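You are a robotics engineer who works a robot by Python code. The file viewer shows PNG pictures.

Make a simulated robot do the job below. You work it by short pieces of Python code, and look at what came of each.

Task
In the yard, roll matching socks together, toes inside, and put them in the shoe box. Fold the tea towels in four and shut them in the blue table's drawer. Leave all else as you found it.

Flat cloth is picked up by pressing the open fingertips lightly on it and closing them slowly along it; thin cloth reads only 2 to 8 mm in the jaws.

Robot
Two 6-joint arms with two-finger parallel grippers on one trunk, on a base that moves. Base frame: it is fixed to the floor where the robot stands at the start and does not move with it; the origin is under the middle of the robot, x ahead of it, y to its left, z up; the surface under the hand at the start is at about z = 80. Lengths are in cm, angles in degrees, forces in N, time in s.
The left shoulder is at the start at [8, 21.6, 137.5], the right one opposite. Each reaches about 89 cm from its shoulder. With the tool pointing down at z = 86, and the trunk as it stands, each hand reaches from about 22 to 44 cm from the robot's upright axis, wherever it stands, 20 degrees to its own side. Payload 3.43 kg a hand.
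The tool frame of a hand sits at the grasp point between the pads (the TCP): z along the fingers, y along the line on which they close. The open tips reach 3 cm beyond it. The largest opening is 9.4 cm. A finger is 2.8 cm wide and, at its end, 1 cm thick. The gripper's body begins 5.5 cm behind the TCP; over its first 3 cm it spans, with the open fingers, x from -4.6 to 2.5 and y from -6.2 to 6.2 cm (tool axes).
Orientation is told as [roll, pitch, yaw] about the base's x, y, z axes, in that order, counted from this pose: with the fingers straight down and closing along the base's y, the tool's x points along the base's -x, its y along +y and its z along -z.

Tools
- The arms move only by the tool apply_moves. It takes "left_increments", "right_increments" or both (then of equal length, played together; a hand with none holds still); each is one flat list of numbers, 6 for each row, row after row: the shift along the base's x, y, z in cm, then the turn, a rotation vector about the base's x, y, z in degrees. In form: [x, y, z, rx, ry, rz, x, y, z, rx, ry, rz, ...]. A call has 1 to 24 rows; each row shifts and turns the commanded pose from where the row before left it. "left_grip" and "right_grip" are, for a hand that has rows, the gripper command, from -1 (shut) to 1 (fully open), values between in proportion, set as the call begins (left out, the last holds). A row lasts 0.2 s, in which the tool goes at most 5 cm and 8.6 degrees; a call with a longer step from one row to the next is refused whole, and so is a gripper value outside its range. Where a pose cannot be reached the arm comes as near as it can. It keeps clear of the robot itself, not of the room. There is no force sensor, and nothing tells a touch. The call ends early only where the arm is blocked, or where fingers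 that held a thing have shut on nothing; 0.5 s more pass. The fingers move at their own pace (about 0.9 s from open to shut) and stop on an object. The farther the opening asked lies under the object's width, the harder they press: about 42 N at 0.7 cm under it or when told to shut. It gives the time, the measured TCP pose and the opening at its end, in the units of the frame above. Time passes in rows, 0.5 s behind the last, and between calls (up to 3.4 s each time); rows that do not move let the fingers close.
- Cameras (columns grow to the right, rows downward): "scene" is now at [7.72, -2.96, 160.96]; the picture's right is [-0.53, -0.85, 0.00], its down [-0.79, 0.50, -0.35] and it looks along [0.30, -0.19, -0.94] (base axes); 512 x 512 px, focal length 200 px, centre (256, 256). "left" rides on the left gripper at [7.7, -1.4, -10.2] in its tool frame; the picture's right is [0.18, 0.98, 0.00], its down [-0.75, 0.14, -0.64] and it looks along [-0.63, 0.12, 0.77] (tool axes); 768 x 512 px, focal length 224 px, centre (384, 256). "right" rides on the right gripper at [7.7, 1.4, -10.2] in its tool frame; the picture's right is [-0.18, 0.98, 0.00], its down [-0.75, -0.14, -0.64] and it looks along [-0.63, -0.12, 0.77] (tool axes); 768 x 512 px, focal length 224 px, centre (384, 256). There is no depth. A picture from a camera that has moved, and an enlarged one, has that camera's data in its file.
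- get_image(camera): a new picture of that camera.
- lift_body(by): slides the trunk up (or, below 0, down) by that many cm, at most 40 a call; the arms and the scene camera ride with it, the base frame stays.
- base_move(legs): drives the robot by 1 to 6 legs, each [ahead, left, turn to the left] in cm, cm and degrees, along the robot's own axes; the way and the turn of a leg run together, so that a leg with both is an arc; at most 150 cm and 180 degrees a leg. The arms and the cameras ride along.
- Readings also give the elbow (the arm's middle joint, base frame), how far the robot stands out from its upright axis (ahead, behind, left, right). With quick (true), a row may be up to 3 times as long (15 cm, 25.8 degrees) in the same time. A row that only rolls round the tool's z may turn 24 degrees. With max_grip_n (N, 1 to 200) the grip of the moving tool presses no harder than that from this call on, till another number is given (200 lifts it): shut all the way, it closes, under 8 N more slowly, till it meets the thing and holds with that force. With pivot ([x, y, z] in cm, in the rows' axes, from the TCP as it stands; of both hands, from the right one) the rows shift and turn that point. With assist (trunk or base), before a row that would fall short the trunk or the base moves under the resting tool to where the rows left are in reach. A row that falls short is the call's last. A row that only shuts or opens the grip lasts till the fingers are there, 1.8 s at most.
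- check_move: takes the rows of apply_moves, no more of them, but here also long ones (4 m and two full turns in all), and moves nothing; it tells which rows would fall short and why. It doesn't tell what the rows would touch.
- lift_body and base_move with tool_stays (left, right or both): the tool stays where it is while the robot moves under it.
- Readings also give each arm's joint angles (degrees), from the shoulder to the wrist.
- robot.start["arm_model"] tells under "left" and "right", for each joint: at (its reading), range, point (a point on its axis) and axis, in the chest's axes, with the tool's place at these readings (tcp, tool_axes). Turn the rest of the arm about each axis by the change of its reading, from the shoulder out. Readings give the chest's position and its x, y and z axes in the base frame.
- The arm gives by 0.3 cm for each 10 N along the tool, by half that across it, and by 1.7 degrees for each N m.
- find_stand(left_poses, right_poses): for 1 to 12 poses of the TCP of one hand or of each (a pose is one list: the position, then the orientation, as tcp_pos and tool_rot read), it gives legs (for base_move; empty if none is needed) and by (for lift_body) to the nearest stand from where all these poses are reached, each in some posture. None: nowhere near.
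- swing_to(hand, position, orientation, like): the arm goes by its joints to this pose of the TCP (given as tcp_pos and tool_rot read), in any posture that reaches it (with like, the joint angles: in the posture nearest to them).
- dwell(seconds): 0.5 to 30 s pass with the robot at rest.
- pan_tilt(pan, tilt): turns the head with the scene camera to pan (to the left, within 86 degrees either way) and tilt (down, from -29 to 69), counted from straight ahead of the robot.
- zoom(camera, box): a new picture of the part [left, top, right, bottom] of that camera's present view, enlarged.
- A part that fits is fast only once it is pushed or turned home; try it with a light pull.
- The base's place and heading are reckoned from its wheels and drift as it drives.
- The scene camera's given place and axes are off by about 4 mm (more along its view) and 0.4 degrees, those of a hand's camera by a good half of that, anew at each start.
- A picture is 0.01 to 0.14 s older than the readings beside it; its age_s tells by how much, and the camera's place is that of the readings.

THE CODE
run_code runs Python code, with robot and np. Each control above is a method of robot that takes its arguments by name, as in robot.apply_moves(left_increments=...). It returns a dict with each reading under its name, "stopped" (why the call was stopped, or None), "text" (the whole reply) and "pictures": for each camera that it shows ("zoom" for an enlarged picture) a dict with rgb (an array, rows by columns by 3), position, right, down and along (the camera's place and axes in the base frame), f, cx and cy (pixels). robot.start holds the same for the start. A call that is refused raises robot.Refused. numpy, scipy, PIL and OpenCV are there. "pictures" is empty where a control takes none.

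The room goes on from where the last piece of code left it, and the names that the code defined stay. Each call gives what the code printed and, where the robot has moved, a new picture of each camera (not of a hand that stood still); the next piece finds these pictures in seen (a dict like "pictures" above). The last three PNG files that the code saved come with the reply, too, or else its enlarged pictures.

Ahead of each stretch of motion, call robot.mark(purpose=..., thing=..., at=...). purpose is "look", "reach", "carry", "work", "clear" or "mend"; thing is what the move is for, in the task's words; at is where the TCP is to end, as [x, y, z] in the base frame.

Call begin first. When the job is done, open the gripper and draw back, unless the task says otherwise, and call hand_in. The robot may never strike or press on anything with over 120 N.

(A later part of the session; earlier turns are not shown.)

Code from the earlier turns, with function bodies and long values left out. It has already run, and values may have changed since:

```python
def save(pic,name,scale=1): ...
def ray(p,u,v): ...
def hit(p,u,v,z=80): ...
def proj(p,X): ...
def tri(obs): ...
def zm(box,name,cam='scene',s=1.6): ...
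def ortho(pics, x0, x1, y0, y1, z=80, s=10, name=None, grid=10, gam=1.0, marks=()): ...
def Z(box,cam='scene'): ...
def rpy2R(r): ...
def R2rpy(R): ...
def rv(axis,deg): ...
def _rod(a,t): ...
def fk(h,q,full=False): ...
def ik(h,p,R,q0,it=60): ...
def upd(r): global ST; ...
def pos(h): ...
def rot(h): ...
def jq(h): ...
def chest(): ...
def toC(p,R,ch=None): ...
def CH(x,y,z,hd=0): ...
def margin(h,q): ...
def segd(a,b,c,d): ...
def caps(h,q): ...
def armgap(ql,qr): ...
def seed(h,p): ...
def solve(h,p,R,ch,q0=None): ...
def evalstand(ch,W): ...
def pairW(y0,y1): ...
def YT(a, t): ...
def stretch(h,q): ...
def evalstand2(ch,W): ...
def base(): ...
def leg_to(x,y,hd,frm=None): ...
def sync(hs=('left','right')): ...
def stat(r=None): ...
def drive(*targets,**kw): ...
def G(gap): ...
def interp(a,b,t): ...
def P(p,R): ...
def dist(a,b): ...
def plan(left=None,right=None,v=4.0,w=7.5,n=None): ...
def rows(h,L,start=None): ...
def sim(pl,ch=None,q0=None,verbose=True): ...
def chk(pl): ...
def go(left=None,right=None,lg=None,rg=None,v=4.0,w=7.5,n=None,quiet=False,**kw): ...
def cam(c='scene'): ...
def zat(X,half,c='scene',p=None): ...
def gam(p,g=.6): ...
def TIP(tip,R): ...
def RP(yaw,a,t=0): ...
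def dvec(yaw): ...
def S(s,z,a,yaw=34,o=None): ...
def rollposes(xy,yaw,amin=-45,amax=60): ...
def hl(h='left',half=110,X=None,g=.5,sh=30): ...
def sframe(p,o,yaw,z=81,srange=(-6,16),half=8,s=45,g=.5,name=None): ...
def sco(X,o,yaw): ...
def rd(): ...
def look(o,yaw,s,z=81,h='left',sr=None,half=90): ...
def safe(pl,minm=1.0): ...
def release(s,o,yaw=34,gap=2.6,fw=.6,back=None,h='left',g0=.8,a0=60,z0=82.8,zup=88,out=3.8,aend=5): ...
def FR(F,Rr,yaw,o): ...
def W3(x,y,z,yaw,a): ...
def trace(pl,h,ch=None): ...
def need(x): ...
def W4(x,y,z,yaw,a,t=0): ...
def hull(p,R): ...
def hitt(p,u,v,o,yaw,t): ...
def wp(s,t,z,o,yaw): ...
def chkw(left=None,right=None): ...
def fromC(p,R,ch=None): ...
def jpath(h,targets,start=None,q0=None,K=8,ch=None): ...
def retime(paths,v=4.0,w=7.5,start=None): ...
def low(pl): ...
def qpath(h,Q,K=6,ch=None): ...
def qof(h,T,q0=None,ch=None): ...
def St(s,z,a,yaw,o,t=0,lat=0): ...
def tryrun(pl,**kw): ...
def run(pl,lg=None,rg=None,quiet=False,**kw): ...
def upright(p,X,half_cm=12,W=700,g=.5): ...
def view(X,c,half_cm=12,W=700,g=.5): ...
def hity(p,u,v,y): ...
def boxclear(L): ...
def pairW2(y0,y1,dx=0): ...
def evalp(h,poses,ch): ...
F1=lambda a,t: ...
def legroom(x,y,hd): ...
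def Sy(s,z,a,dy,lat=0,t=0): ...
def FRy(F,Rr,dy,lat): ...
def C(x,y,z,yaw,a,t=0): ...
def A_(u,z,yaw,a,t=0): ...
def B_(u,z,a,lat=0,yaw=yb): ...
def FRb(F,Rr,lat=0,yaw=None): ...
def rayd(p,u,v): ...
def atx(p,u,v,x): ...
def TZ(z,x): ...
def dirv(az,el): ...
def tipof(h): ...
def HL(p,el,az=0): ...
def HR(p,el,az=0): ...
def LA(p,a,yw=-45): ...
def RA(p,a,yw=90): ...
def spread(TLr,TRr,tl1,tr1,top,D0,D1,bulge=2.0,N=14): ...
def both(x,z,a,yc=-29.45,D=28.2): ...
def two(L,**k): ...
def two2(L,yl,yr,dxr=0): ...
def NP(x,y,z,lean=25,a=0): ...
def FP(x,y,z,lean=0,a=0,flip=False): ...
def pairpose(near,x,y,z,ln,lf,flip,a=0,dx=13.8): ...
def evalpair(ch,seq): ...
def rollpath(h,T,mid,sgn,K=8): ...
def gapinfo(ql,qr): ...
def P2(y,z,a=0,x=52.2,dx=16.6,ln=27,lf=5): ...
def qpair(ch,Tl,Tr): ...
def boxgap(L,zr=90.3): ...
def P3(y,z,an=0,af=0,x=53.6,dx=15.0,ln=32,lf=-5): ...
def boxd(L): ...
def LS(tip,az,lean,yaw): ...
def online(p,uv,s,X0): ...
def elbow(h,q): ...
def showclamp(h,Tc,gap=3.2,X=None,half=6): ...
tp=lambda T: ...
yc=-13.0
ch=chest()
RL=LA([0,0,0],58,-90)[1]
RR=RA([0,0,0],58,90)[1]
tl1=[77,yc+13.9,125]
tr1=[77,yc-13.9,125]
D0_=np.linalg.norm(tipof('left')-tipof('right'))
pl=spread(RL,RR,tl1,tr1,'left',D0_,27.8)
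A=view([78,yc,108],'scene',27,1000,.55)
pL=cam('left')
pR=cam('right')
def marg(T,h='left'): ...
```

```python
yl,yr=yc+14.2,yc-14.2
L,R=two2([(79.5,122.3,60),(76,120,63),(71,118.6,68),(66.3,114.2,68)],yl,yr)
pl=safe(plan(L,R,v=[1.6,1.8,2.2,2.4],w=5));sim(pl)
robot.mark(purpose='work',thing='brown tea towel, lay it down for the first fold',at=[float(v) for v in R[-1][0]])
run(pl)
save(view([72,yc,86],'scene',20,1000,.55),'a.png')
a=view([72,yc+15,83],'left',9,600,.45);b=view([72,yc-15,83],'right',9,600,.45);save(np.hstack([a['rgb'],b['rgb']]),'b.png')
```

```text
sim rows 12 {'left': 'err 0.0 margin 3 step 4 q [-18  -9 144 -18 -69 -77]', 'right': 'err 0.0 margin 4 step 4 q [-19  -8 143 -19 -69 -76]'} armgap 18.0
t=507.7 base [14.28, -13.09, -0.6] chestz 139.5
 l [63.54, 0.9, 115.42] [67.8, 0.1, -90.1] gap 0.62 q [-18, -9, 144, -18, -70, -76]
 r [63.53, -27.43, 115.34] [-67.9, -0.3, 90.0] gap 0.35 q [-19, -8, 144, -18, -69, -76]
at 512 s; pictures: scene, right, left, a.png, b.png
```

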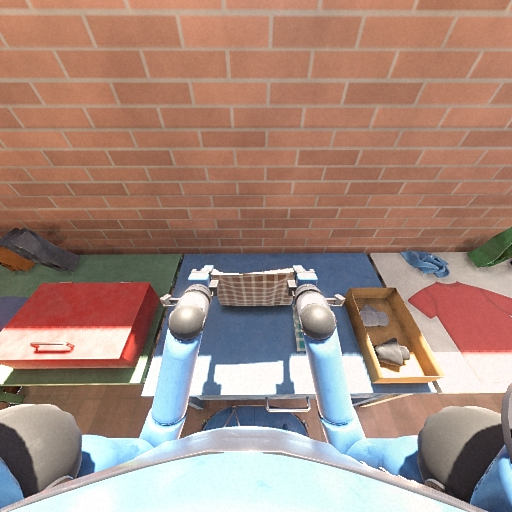

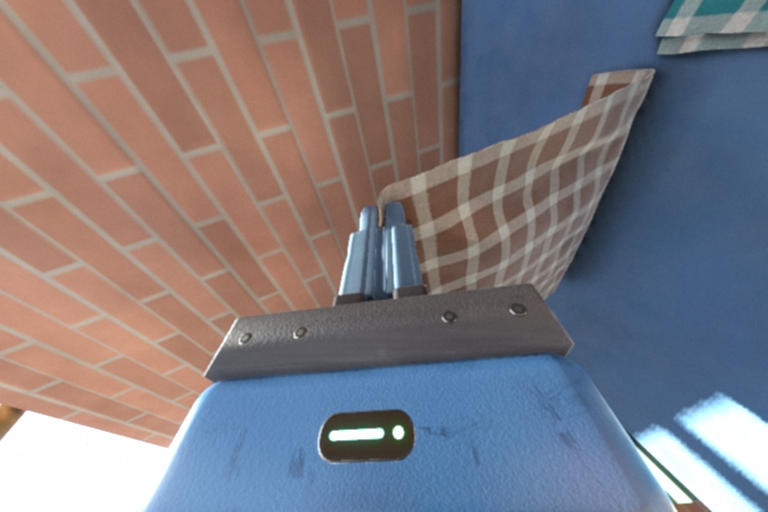

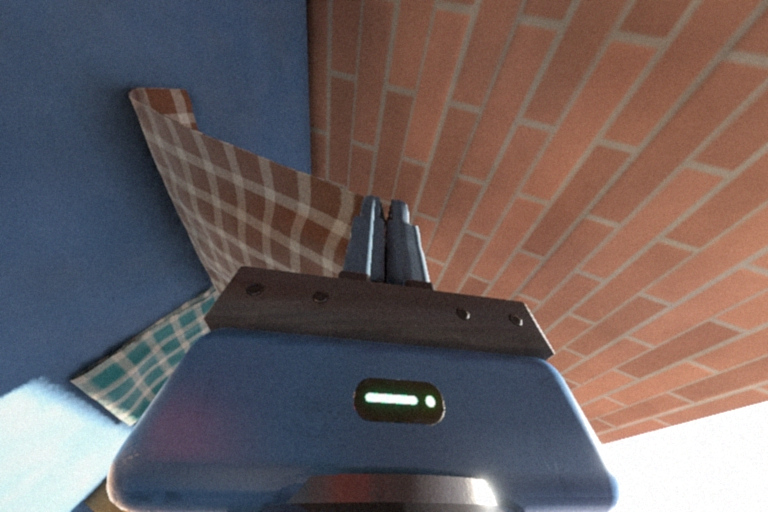

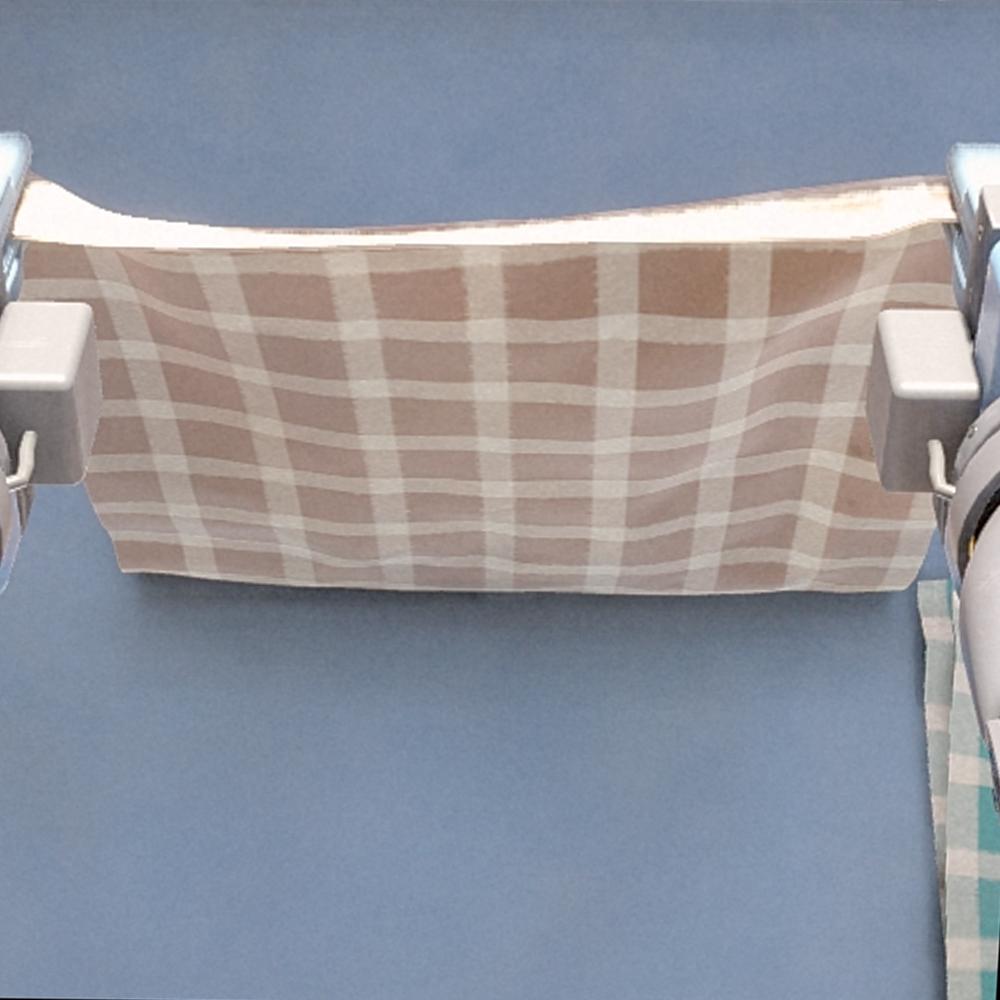

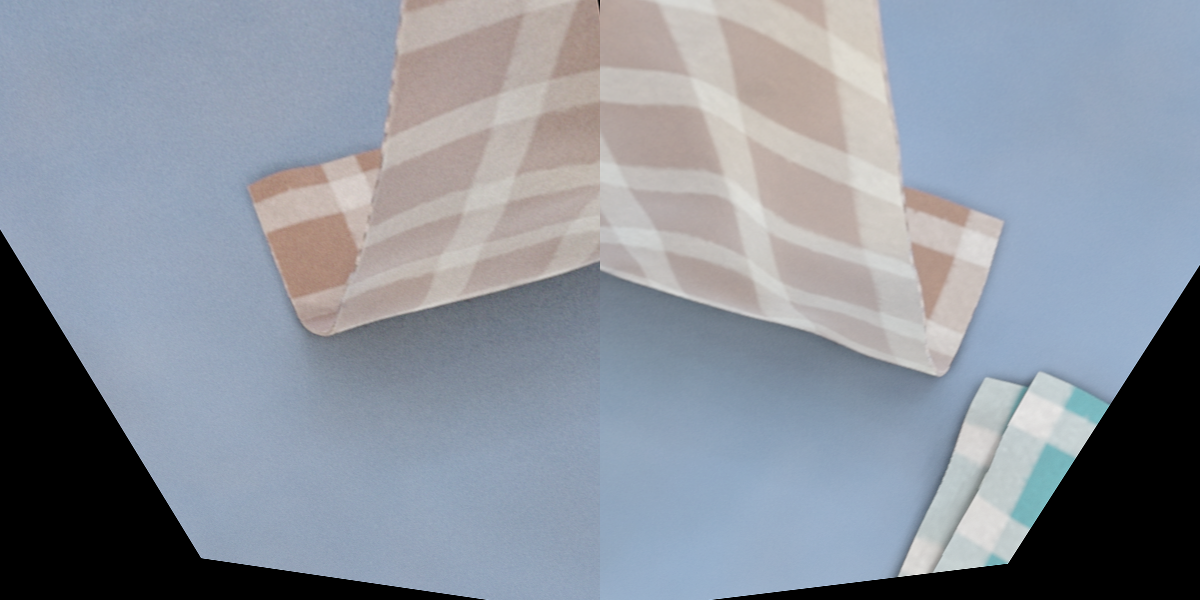

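```python
print(hit(a,248,185,80.2),hit(b,403,221,80.2))
L,R=two2([(60.3,107,50),(51.3,99.3,25)],yl,yr)
pl=safe(plan(L,R,v=2.6,w=6));run(pl,quiet=True)
drive((5.8,yc,0));ch=chest()
a=view([60,yc+15,81],'left',16,700,.45);b=view([60,yc-15,81],'right',16,700,.45);save(np.hstack([a['rgb'],b['rgb']]),'b.png')
ortho(zat([60,yc,80],70),40,82,yc-22,yc+22,80.2,22,'a.png',5,.6)
```

```text
[78.30469098  1.5963854  80.2       ] [ 77.57096601 -29.54994632  80.2       ]
sim rows 9 {'left': 'err 0.0 margin 0 step 5 q [ -20  -17  146   -9 -105  -73]', 'right': 'err 0.0 margin 1 step 5 q [ -22  -16  145   -9 -105  -72]'} armgap 18.4
check: every row is in reach
t=520.6 base [5.88, -13.23, 0.3] chestz 139.5
 l [41.09, 1.44, 102.17] [25.0, 0.0, -89.4] gap 0.62 q [-21, -17, 146, -9, -105, -73]
 r [41.44, -26.93, 102.13] [-25.1, -0.3, 90.5] gap 0.35 q [-22, -16, 145, -9, -105, -73]
at 525 s; pictures: scene, right, left, b.png, a.png
```

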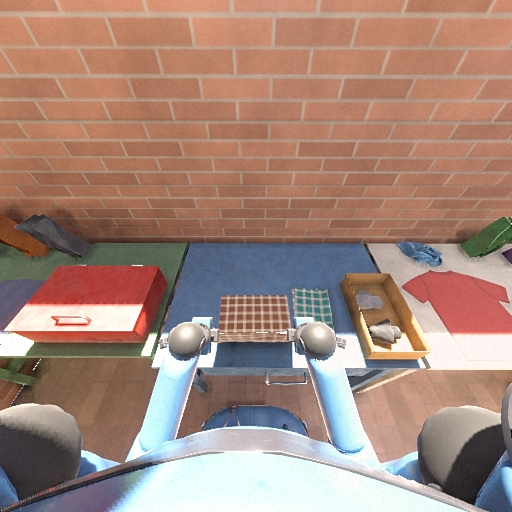

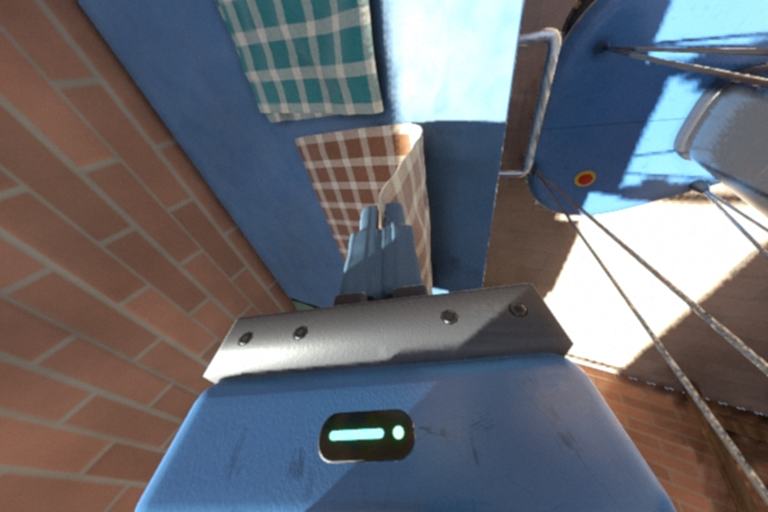

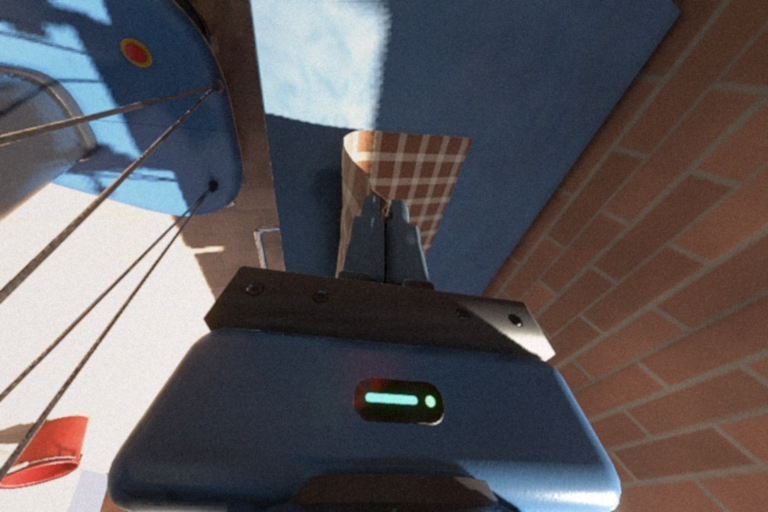

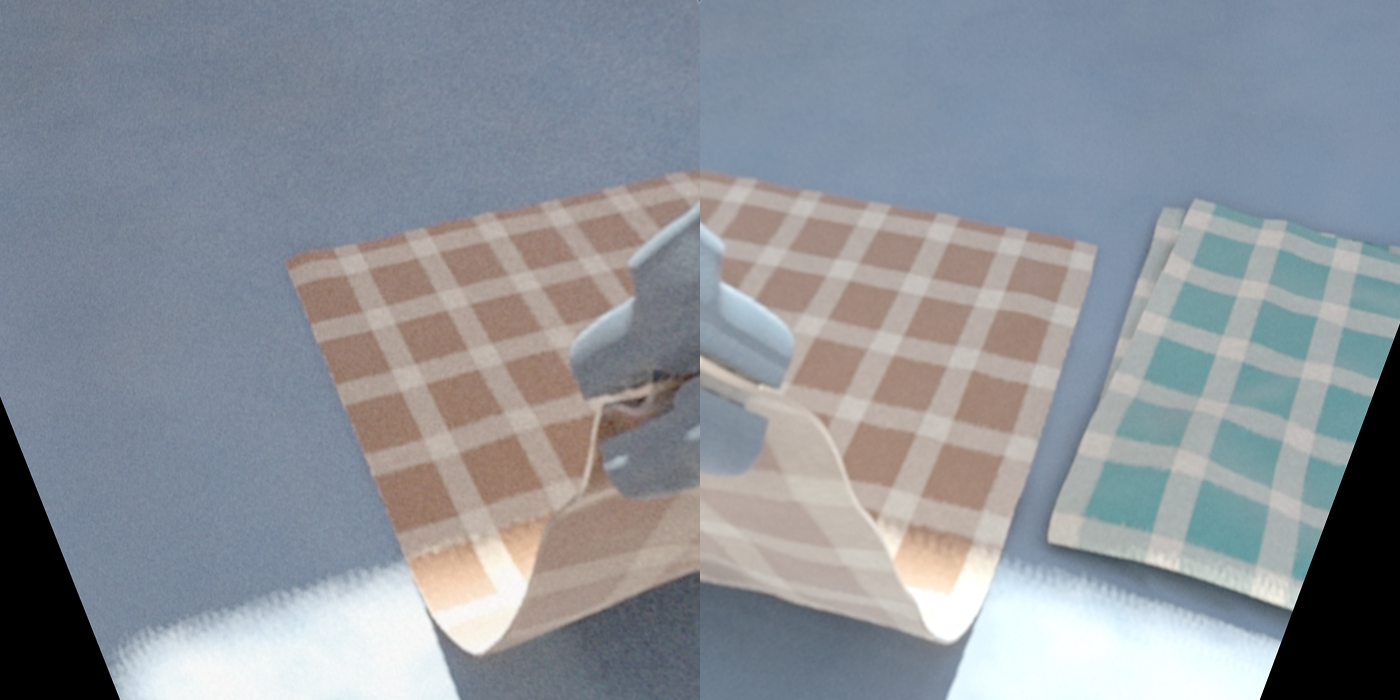

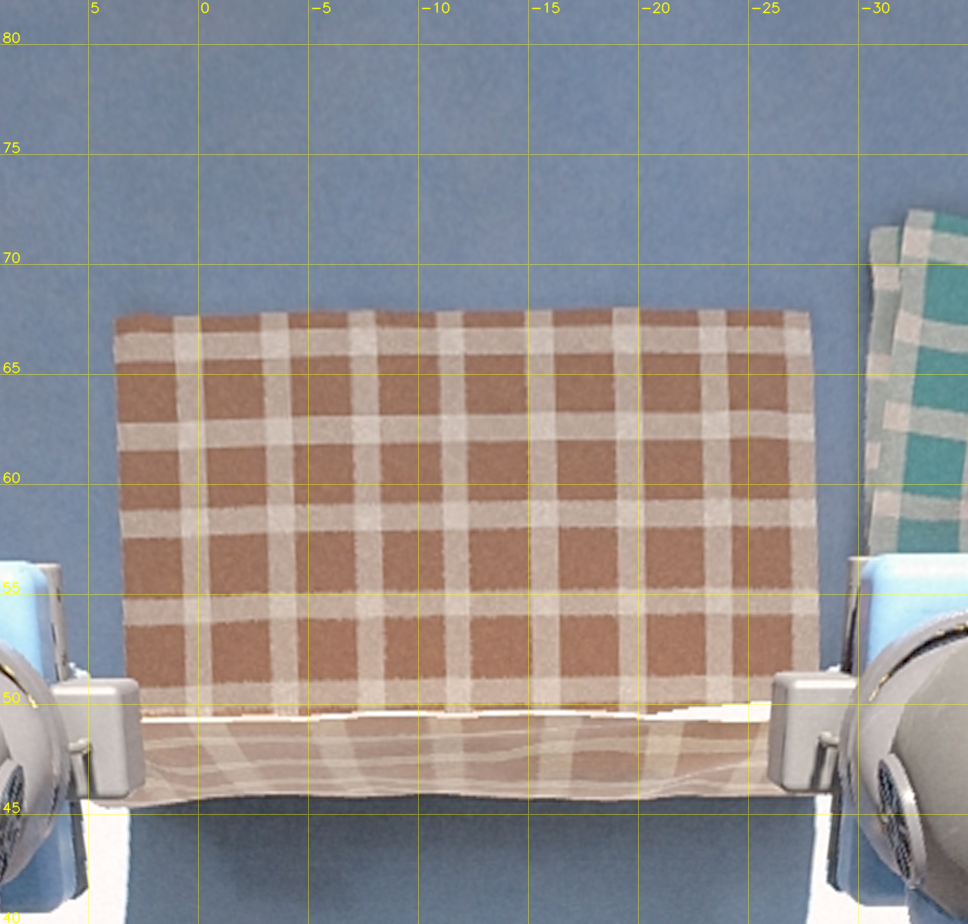

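```python
cl=hit(a,287,265,80.2);cr=hit(b,397,245,80.2);print(cl,cr)
robot.mark(purpose='work',thing='brown tea towel, first fold',at=[65,-27,85])
drive((11.0,yc,0));ch=chest()
xh=(cl[0]+cr[0])/2;dxr=cr[0]-cl[0];ycm=(cl[1]+cr[1])/2;yl,yr=ycm+14.2,ycm-14.2
W=[(xh-17.7,95.3,16),(xh-10.2,88.3,0),(xh-4.6,83.6,-17)]
L,R=two2(W,yl,yr,dxr)
pl=safe(plan(L,R,v=2.6,w=6));run(pl)
a=view([xh-2,ycm+15,81],'left',7,700,.45);b=view([xh-2,ycm-15,81],'right',7,700,.45);save(np.hstack([a['rgb'],b['rgb']]),'b.png')
```

```text
[67.06576393  3.30064585 80.2       ] [ 68.22106958 -28.25390077  80.2       ]
t=527.0 base [10.91, -12.98, -0.2] chestz 139.5
 l [46.59, 1.43, 102.08] [24.8, 0.0, -89.8] gap 0.59 q [-21, -17, 146, -9, -105, -73]
 r [46.76, -26.93, 102.03] [-24.9, -0.3, 90.1] gap 0.35 q [-22, -16, 145, -9, -105, -73]
t=530.9 base [10.87, -12.99, -0.2] chestz 139.5
 l [63.97, 1.68, 86.45] [-17.1, 0.2, -89.9] gap 0.59 q [-8, 27, 65, 2, -109, -82]
 r [65.08, -26.7, 86.4] [16.7, -0.1, 90.2] gap 0.33 q [-9, 29, 62, 3, -107, -81]
at 533 s; pictures: scene, right, left, b.png
```

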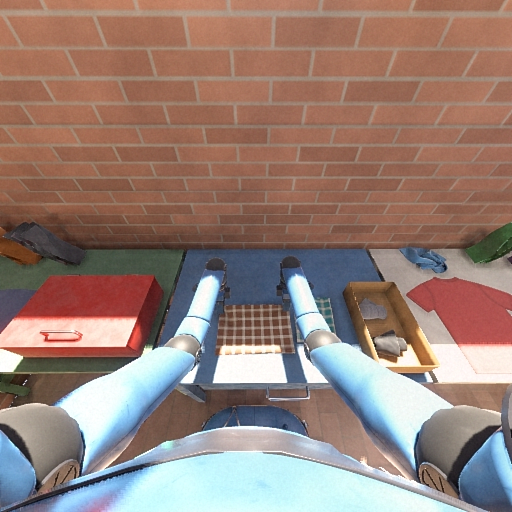

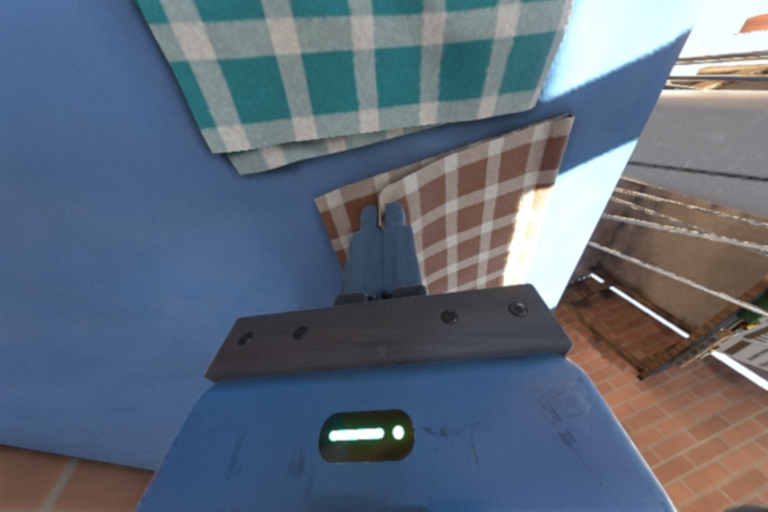

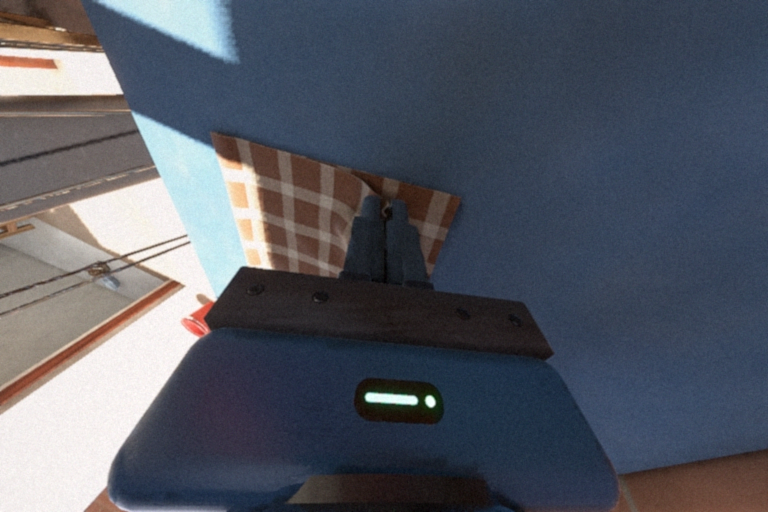

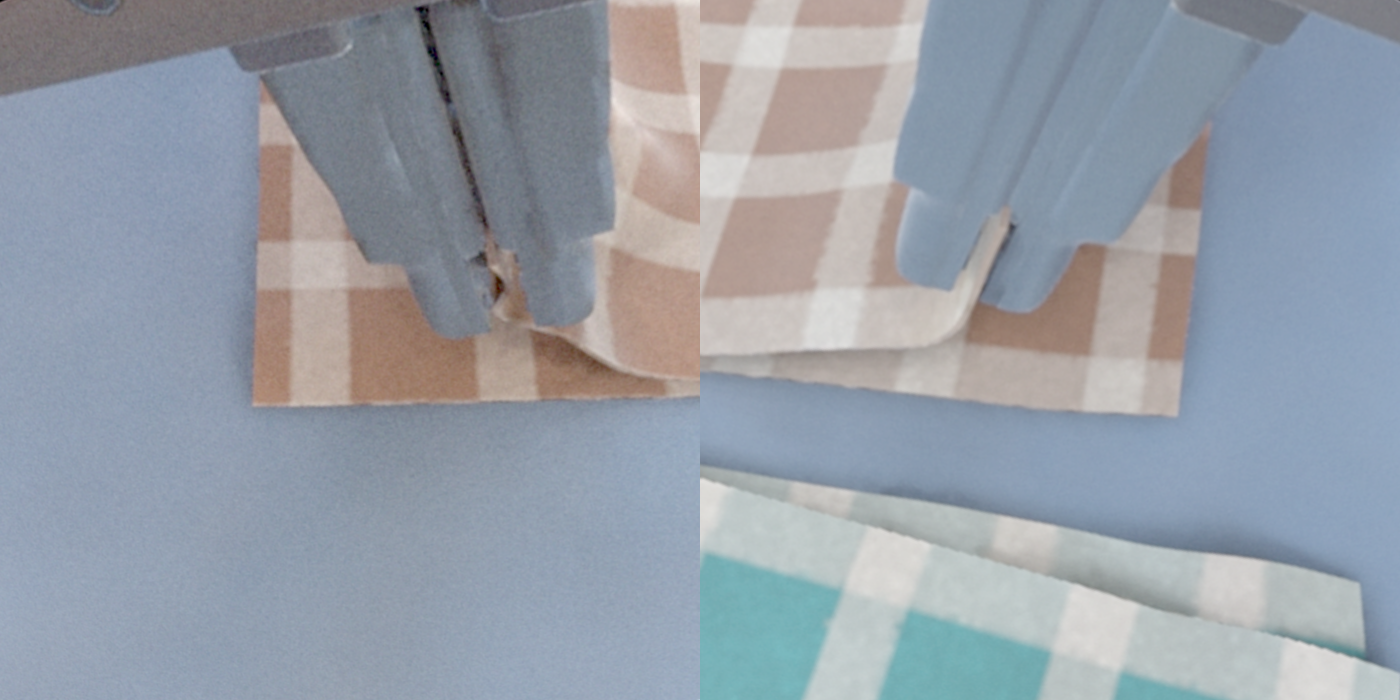

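```python
cl=hit(a,254,405,80.2);cr=hit(b,477,416,80.2);print(cl,cr)
xl=cl[0];dxr=cr[0]-cl[0];ycm=(cl[1]+cr[1])/2;yl,yr=ycm+14.25,ycm-14.25
L,R=two2([(xl-3.0,82.3,-20),(xl-2.1,81.5,-22)],yl,yr,dxr)
run(safe(plan(L,R,v=1.5,w=6)),quiet=True)
robot.mark(purpose='clear',thing='brown tea towel',at=[float(xl+1),yr,88.5])
go([L[-1]],[R[-1]],lg=1.4,rg=1.4,quiet=True)
L,R=two2([(xl+0.6,81.8,-13),(xl+1.0,85.5,-3)],yl,yr,dxr)
run(safe(plan(L,R,v=[1.2,2.5],w=5)))
ortho(zat([58,yc,80],70),40,76,yc-22,yc+22,80.3,22,'a.png',5,.6)
a=view([xl-2,ycm+15,81],'left',7,700,.45);b=view([xl-1,ycm-15,81],'right',7,700,.45);save(np.hstack([a['rgb'],b['rgb']]),'b.png')
```

```text
[67.59396527  3.42571635 80.2       ] [ 68.36328973 -28.18361743  80.2       ]
t=541.1 base [10.67, -13.1, -0.2] chestz 139.5
 l [68.62, 1.85, 88.51] [-3.0, 0.1, -89.9] gap 1.41 q [-8, 26, 71, 0, -100, -82]
 r [69.36, -26.71, 88.51] [2.8, 0.0, 90.3] gap 1.43 q [-9, 28, 69, 0, -99, -82]
at 541 s; pictures: scene, right, left, a.png, b.png
```

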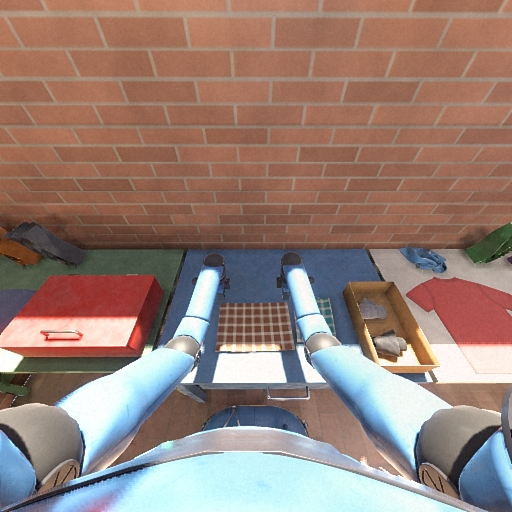

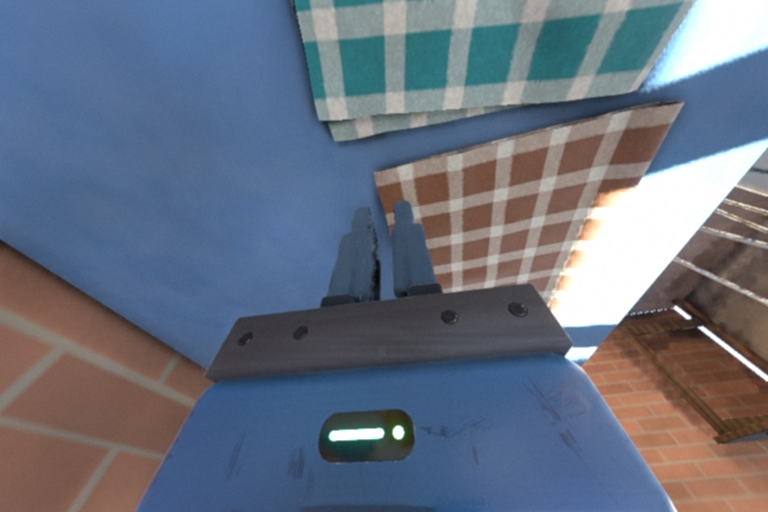

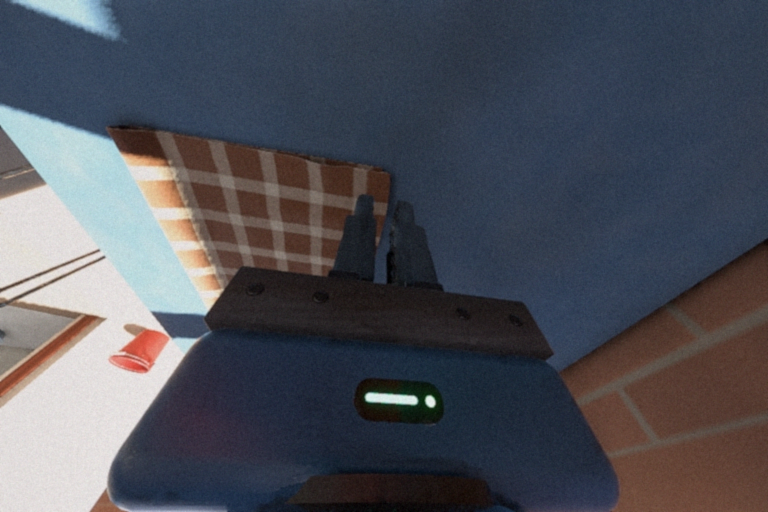

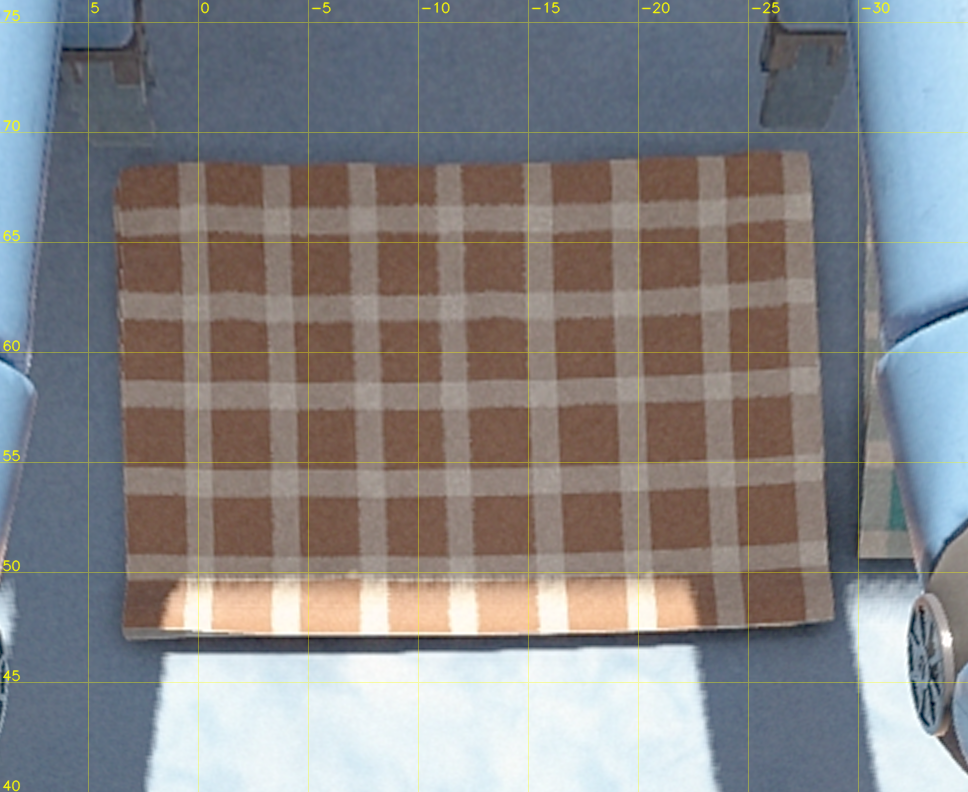

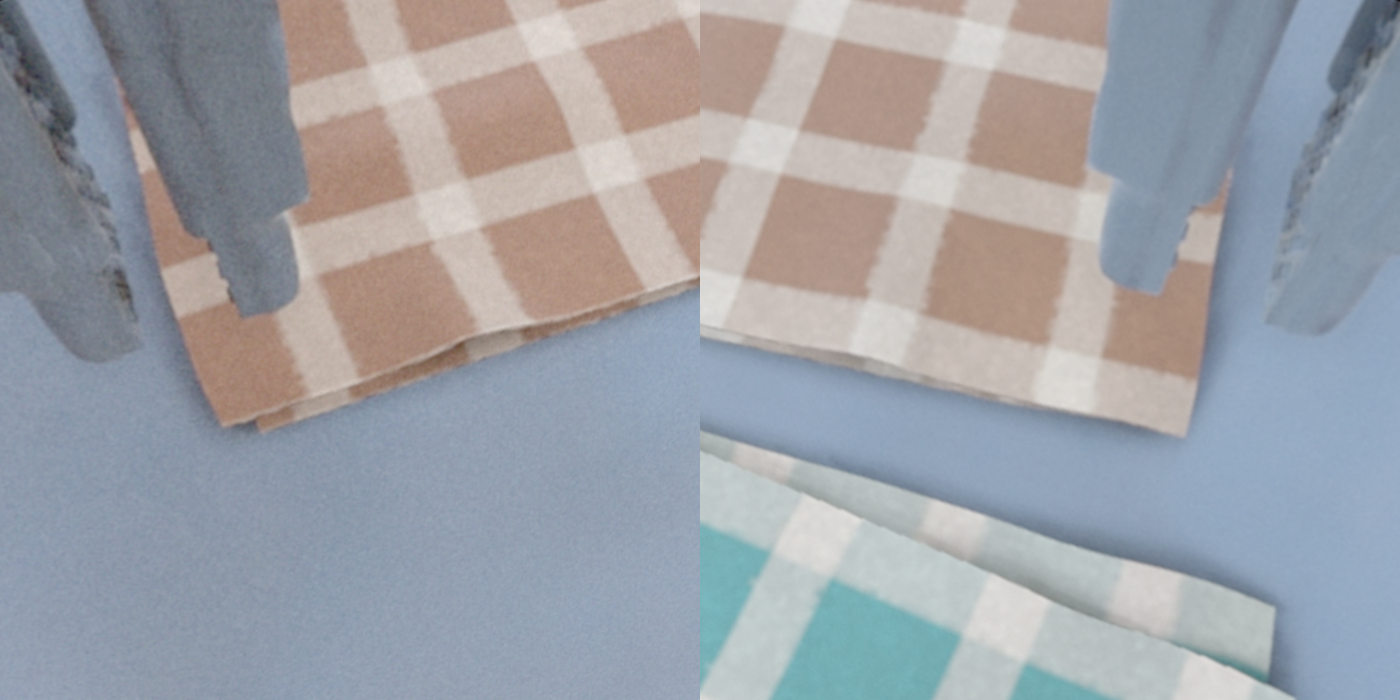

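```python
pL=seen['left'];pR=seen['right'];ch=chest()
nl=hit(pL,107,127,80.4);nr=hit(pR,683,101,80.4);fl=hit(a,222,425,80.3);fr=hit(b,486,437,80.3);print(nl,nr,fl,fr)
N_=(nl+nr)/2;F_=(fl+fr)/2;print(N_,F_)
xn=N_[0]+3.0;xf=F_[0]-2.9;yn=N_[1]+.7;yf=F_[1]+.7
def P4(dy,z,an=0,af=0,dx=0,ln=29,lf=-4): return FP(xf+dx,yf+dy,z,lf,af,True),NP(xn+dx,yn+dy,z,ln,an)
seq=[(0,83),(0,79.7),(0,85,7,-4),(.8,90,14,-7,0,31,-4),(1.8,94.8,20,-9,0.5,33,-5),(-.7,93.8,17,-4,.3,32,-6),(-4.7,90.8,13,0,0,31,-7),(-8.2,87.6,12,4,0,30,-8),(-12.2,84.2,13,8,0,29,-9),(-15.2,81.7,14,11,0,28,-11),(-17.4,82,6,4,0,27,-10)]
for s in seq: print(s,evalpair(ch,[P4(*s)]))
```

```text
[46.62898141  2.31651391 80.4       ] [ 46.93269122 -28.82571532  80.4       ] [68.45339146  3.1507718  80.3       ] [ 69.64913047 -28.18411885  80.3       ]
[ 46.78083632 -13.25460071  80.4       ] [ 69.05126096 -12.51667352  80.3       ]
(0, 83) (2.0, 16, -48)
(0, 79.7) (3.0, 16, -48)
(0, 85, 7, -4) (4.6, 15, -45)
(0.8, 90, 14, -7, 0, 31, -4) (4.7, 14, -44)
(1.8, 94.8, 20, -9, 0.5, 33, -5) (3.5, 7, -42)
(-0.7, 93.8, 17, -4, 0.3, 32, -6) (3.4, 9, -39)
(-4.7, 90.8, 13, 0, 0, 31, -7) (5.0, 15, -34)
(-8.2, 87.6, 12, 4, 0, 30, -8) (6.3, 21, -34)
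(-12.2, 84.2, 13, 8, 0, 29, -9) (7.7, 26, -39)
(-15.2, 81.7, 14, 11, 0, 28, -11) (8.9, 19, -43)
(-17.4, 82, 6, 4, 0, 27, -10) (8.4, 26, -42)
at 541 s; pictures: none, as the robot has not moved
```

```python
Tl,Tr=P4(0,83)
vr=TIP([xn+7,yn-9,87],YT(42,17));vl=TIP([xf+1.5,yf+6.8,86],YT(-138,2))
Ll,ql=jpath('left',[vl,Tl],K=8);Lr,qr=jpath('right',[vr,Tr],K=8)
pl=safe(retime({'left':Ll,'right':Lr},v=4,w=8.4));print(low(pl))
robot.mark(purpose='reach',thing='brown tea towel, middle line for the second fold',at=[float(v) for v in P4(0,79.7)[1][0]])
run(pl,lg=5.2,rg=5.2)
```

```text
{'left': (np.float64(91.3), np.float64(83.1)), 'right': (np.float64(89.8), np.float64(83.7))}
t=543.9 base [10.68, -13.11, -0.2] chestz 139.5
 l [65.87, -11.86, 86.08] [-0.2, 3.9, 179.8] gap 5.19 q [-24, 24, 71, -2, -91, -156]
 r [48.26, -12.61, 86.28] [-0.2, -29.0, 0.0] gap 5.24 q [-49, -10, 108, -22, -79, 49]
at 544 s; pictures: scene, right, left
```

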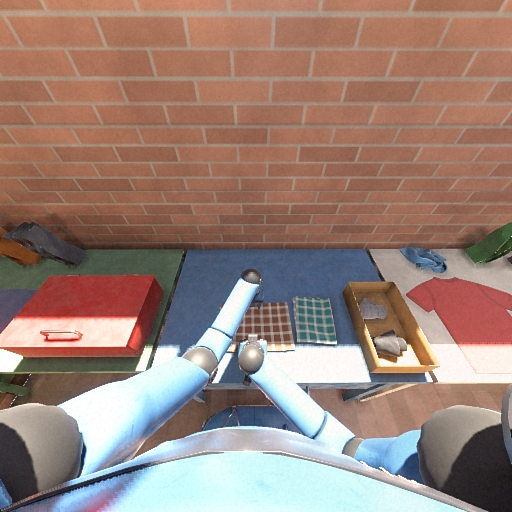

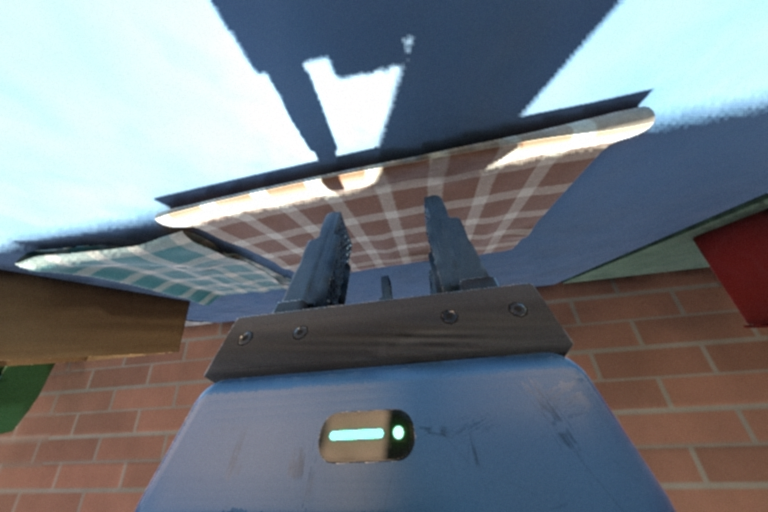

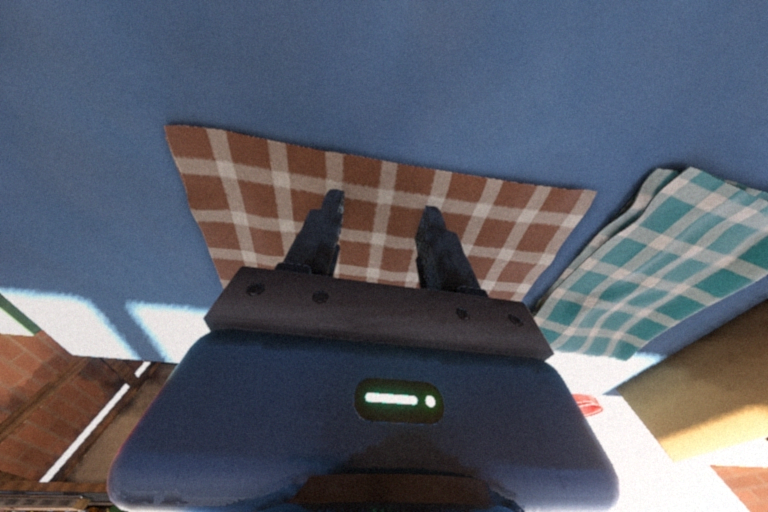

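```python
print(hit(seen['left'],164,125,80.3),hit(seen['left'],596,191,80.3),hit(seen['right'],155,218,80.6),hit(seen['right'],655,118,80.6))
Tl=P4(0,79.75)[0];Tr=P4(0,79.65)[1]
go(left=[Tl],right=[Tr],v=1.7,quiet=True)
print('offs',(pos('left')-Tl[0]).round(2),(pos('right')-Tr[0]).round(2))
for g in(3.3,1.6): go(left=[Tl],right=[Tr],lg=g,rg=g,quiet=True)
go(left=[P4(0,80.05)[0]],right=[P4(0,79.95)[1]],lg=0,rg=0,n=[2])
z=Z([280,130,500,270],'left');z2=Z([280,130,500,270],'right');save(np.hstack([gam(z,.6),gam(z2,.6)]),'a.png')
save(view([52,-38,81],'right',11,1100,.5)['rgb'][300:800],'b.png')
```

```text
[68.85469899  2.71317133 80.3       ] [ 69.92387225 -27.45775147  80.3       ] [ 49.0549546  -30.78415089  80.6       ] [48.43005895  3.79845287 80.6       ]
offs [-0.   -0.04  0.47] [-0.01  0.02  0.5 ]
t=548.9 base [10.68, -13.1, -0.1] chestz 139.5
 l [65.95, -11.82, 83.32] [0.2, 3.8, 179.9] gap 0.95 q [-24, 24, 65, -1, -85, -156]
 r [48.27, -12.44, 83.47] [0.3, -29.0, -0.1] gap 0.88 q [-49, -10, 103, -22, -74, 51]
at 549 s; pictures: scene, right, left, a.png, b.png
```

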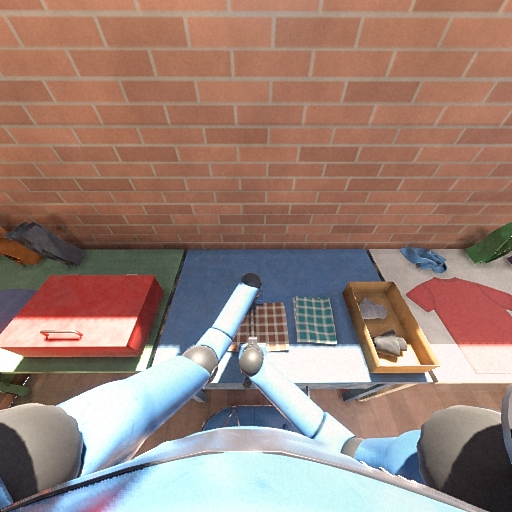

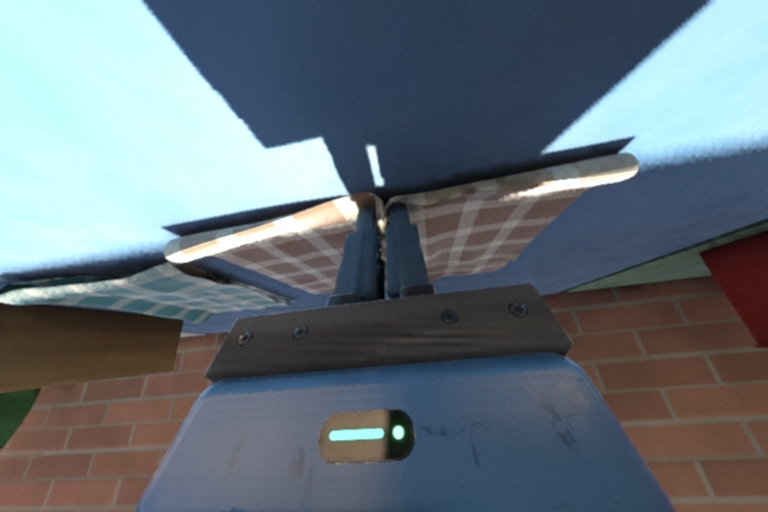

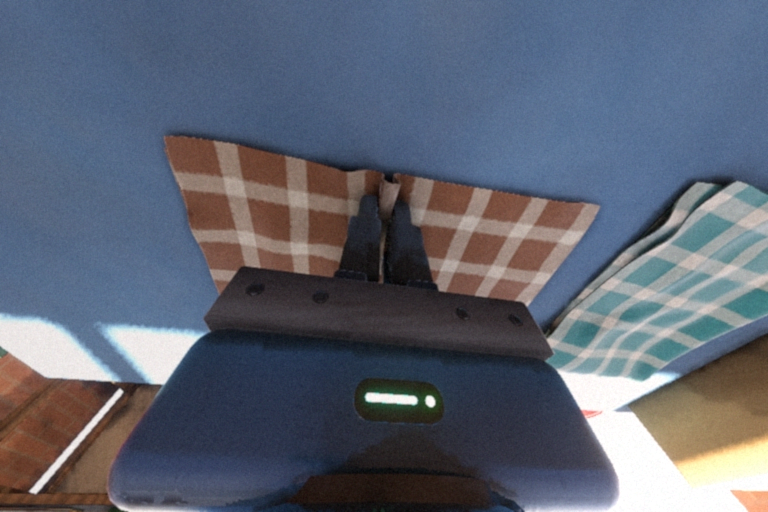

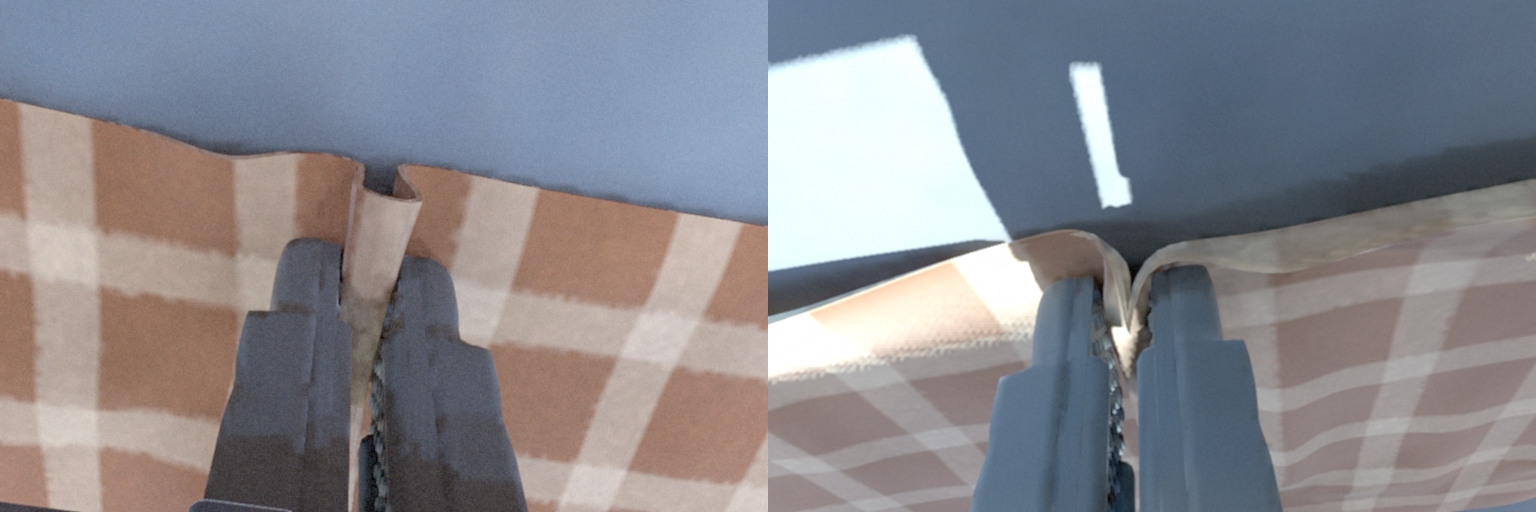

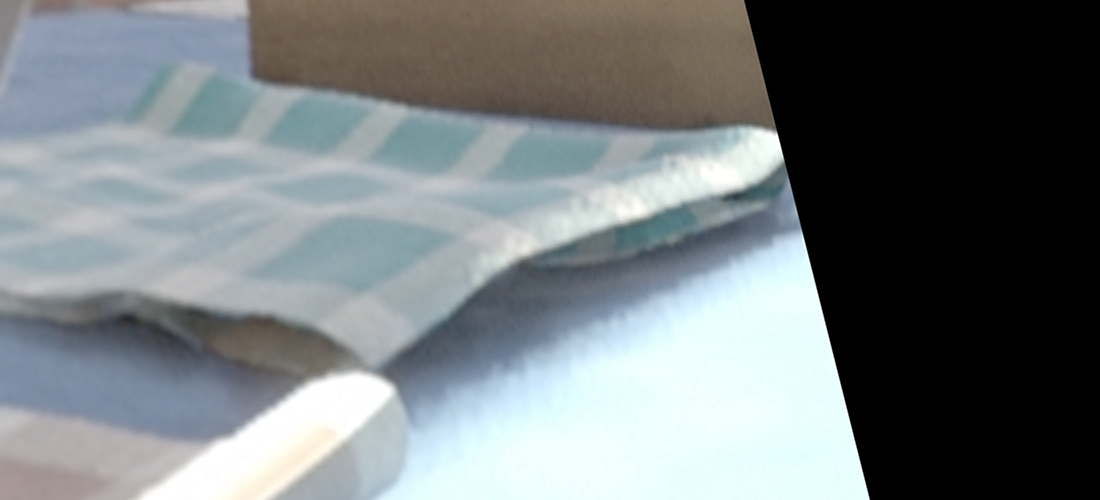

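```python
W=[P4(*s) for s in seq[2:5]]
pl=safe(plan([w[0] for w in W],[w[1] for w in W],v=2.5,w=5))
robot.mark(purpose='work',thing='brown tea towel, second fold',at=[float(v) for v in W[-1][1][0]])
run(pl)
z=Z([200,0,520,225],'right');z2=Z([290,105,470,225],'left');save(np.hstack([gam(z,.6),gam(z2,.6)]),'a.png')
```

```text
t=551.0 base [10.69, -13.1, -0.2] chestz 139.5
 l [66.31, -9.55, 97.93] [8.8, 4.8, -179.5] gap 0.92 q [-18, 23, 92, 7, -108, -159]
 r [48.6, -11.67, 97.89] [23.2, -30.7, -12.4] gap 0.88 q [-43, -14, 130, -9, -79, 47]
at 552 s; pictures: scene, right, left, a.png
```

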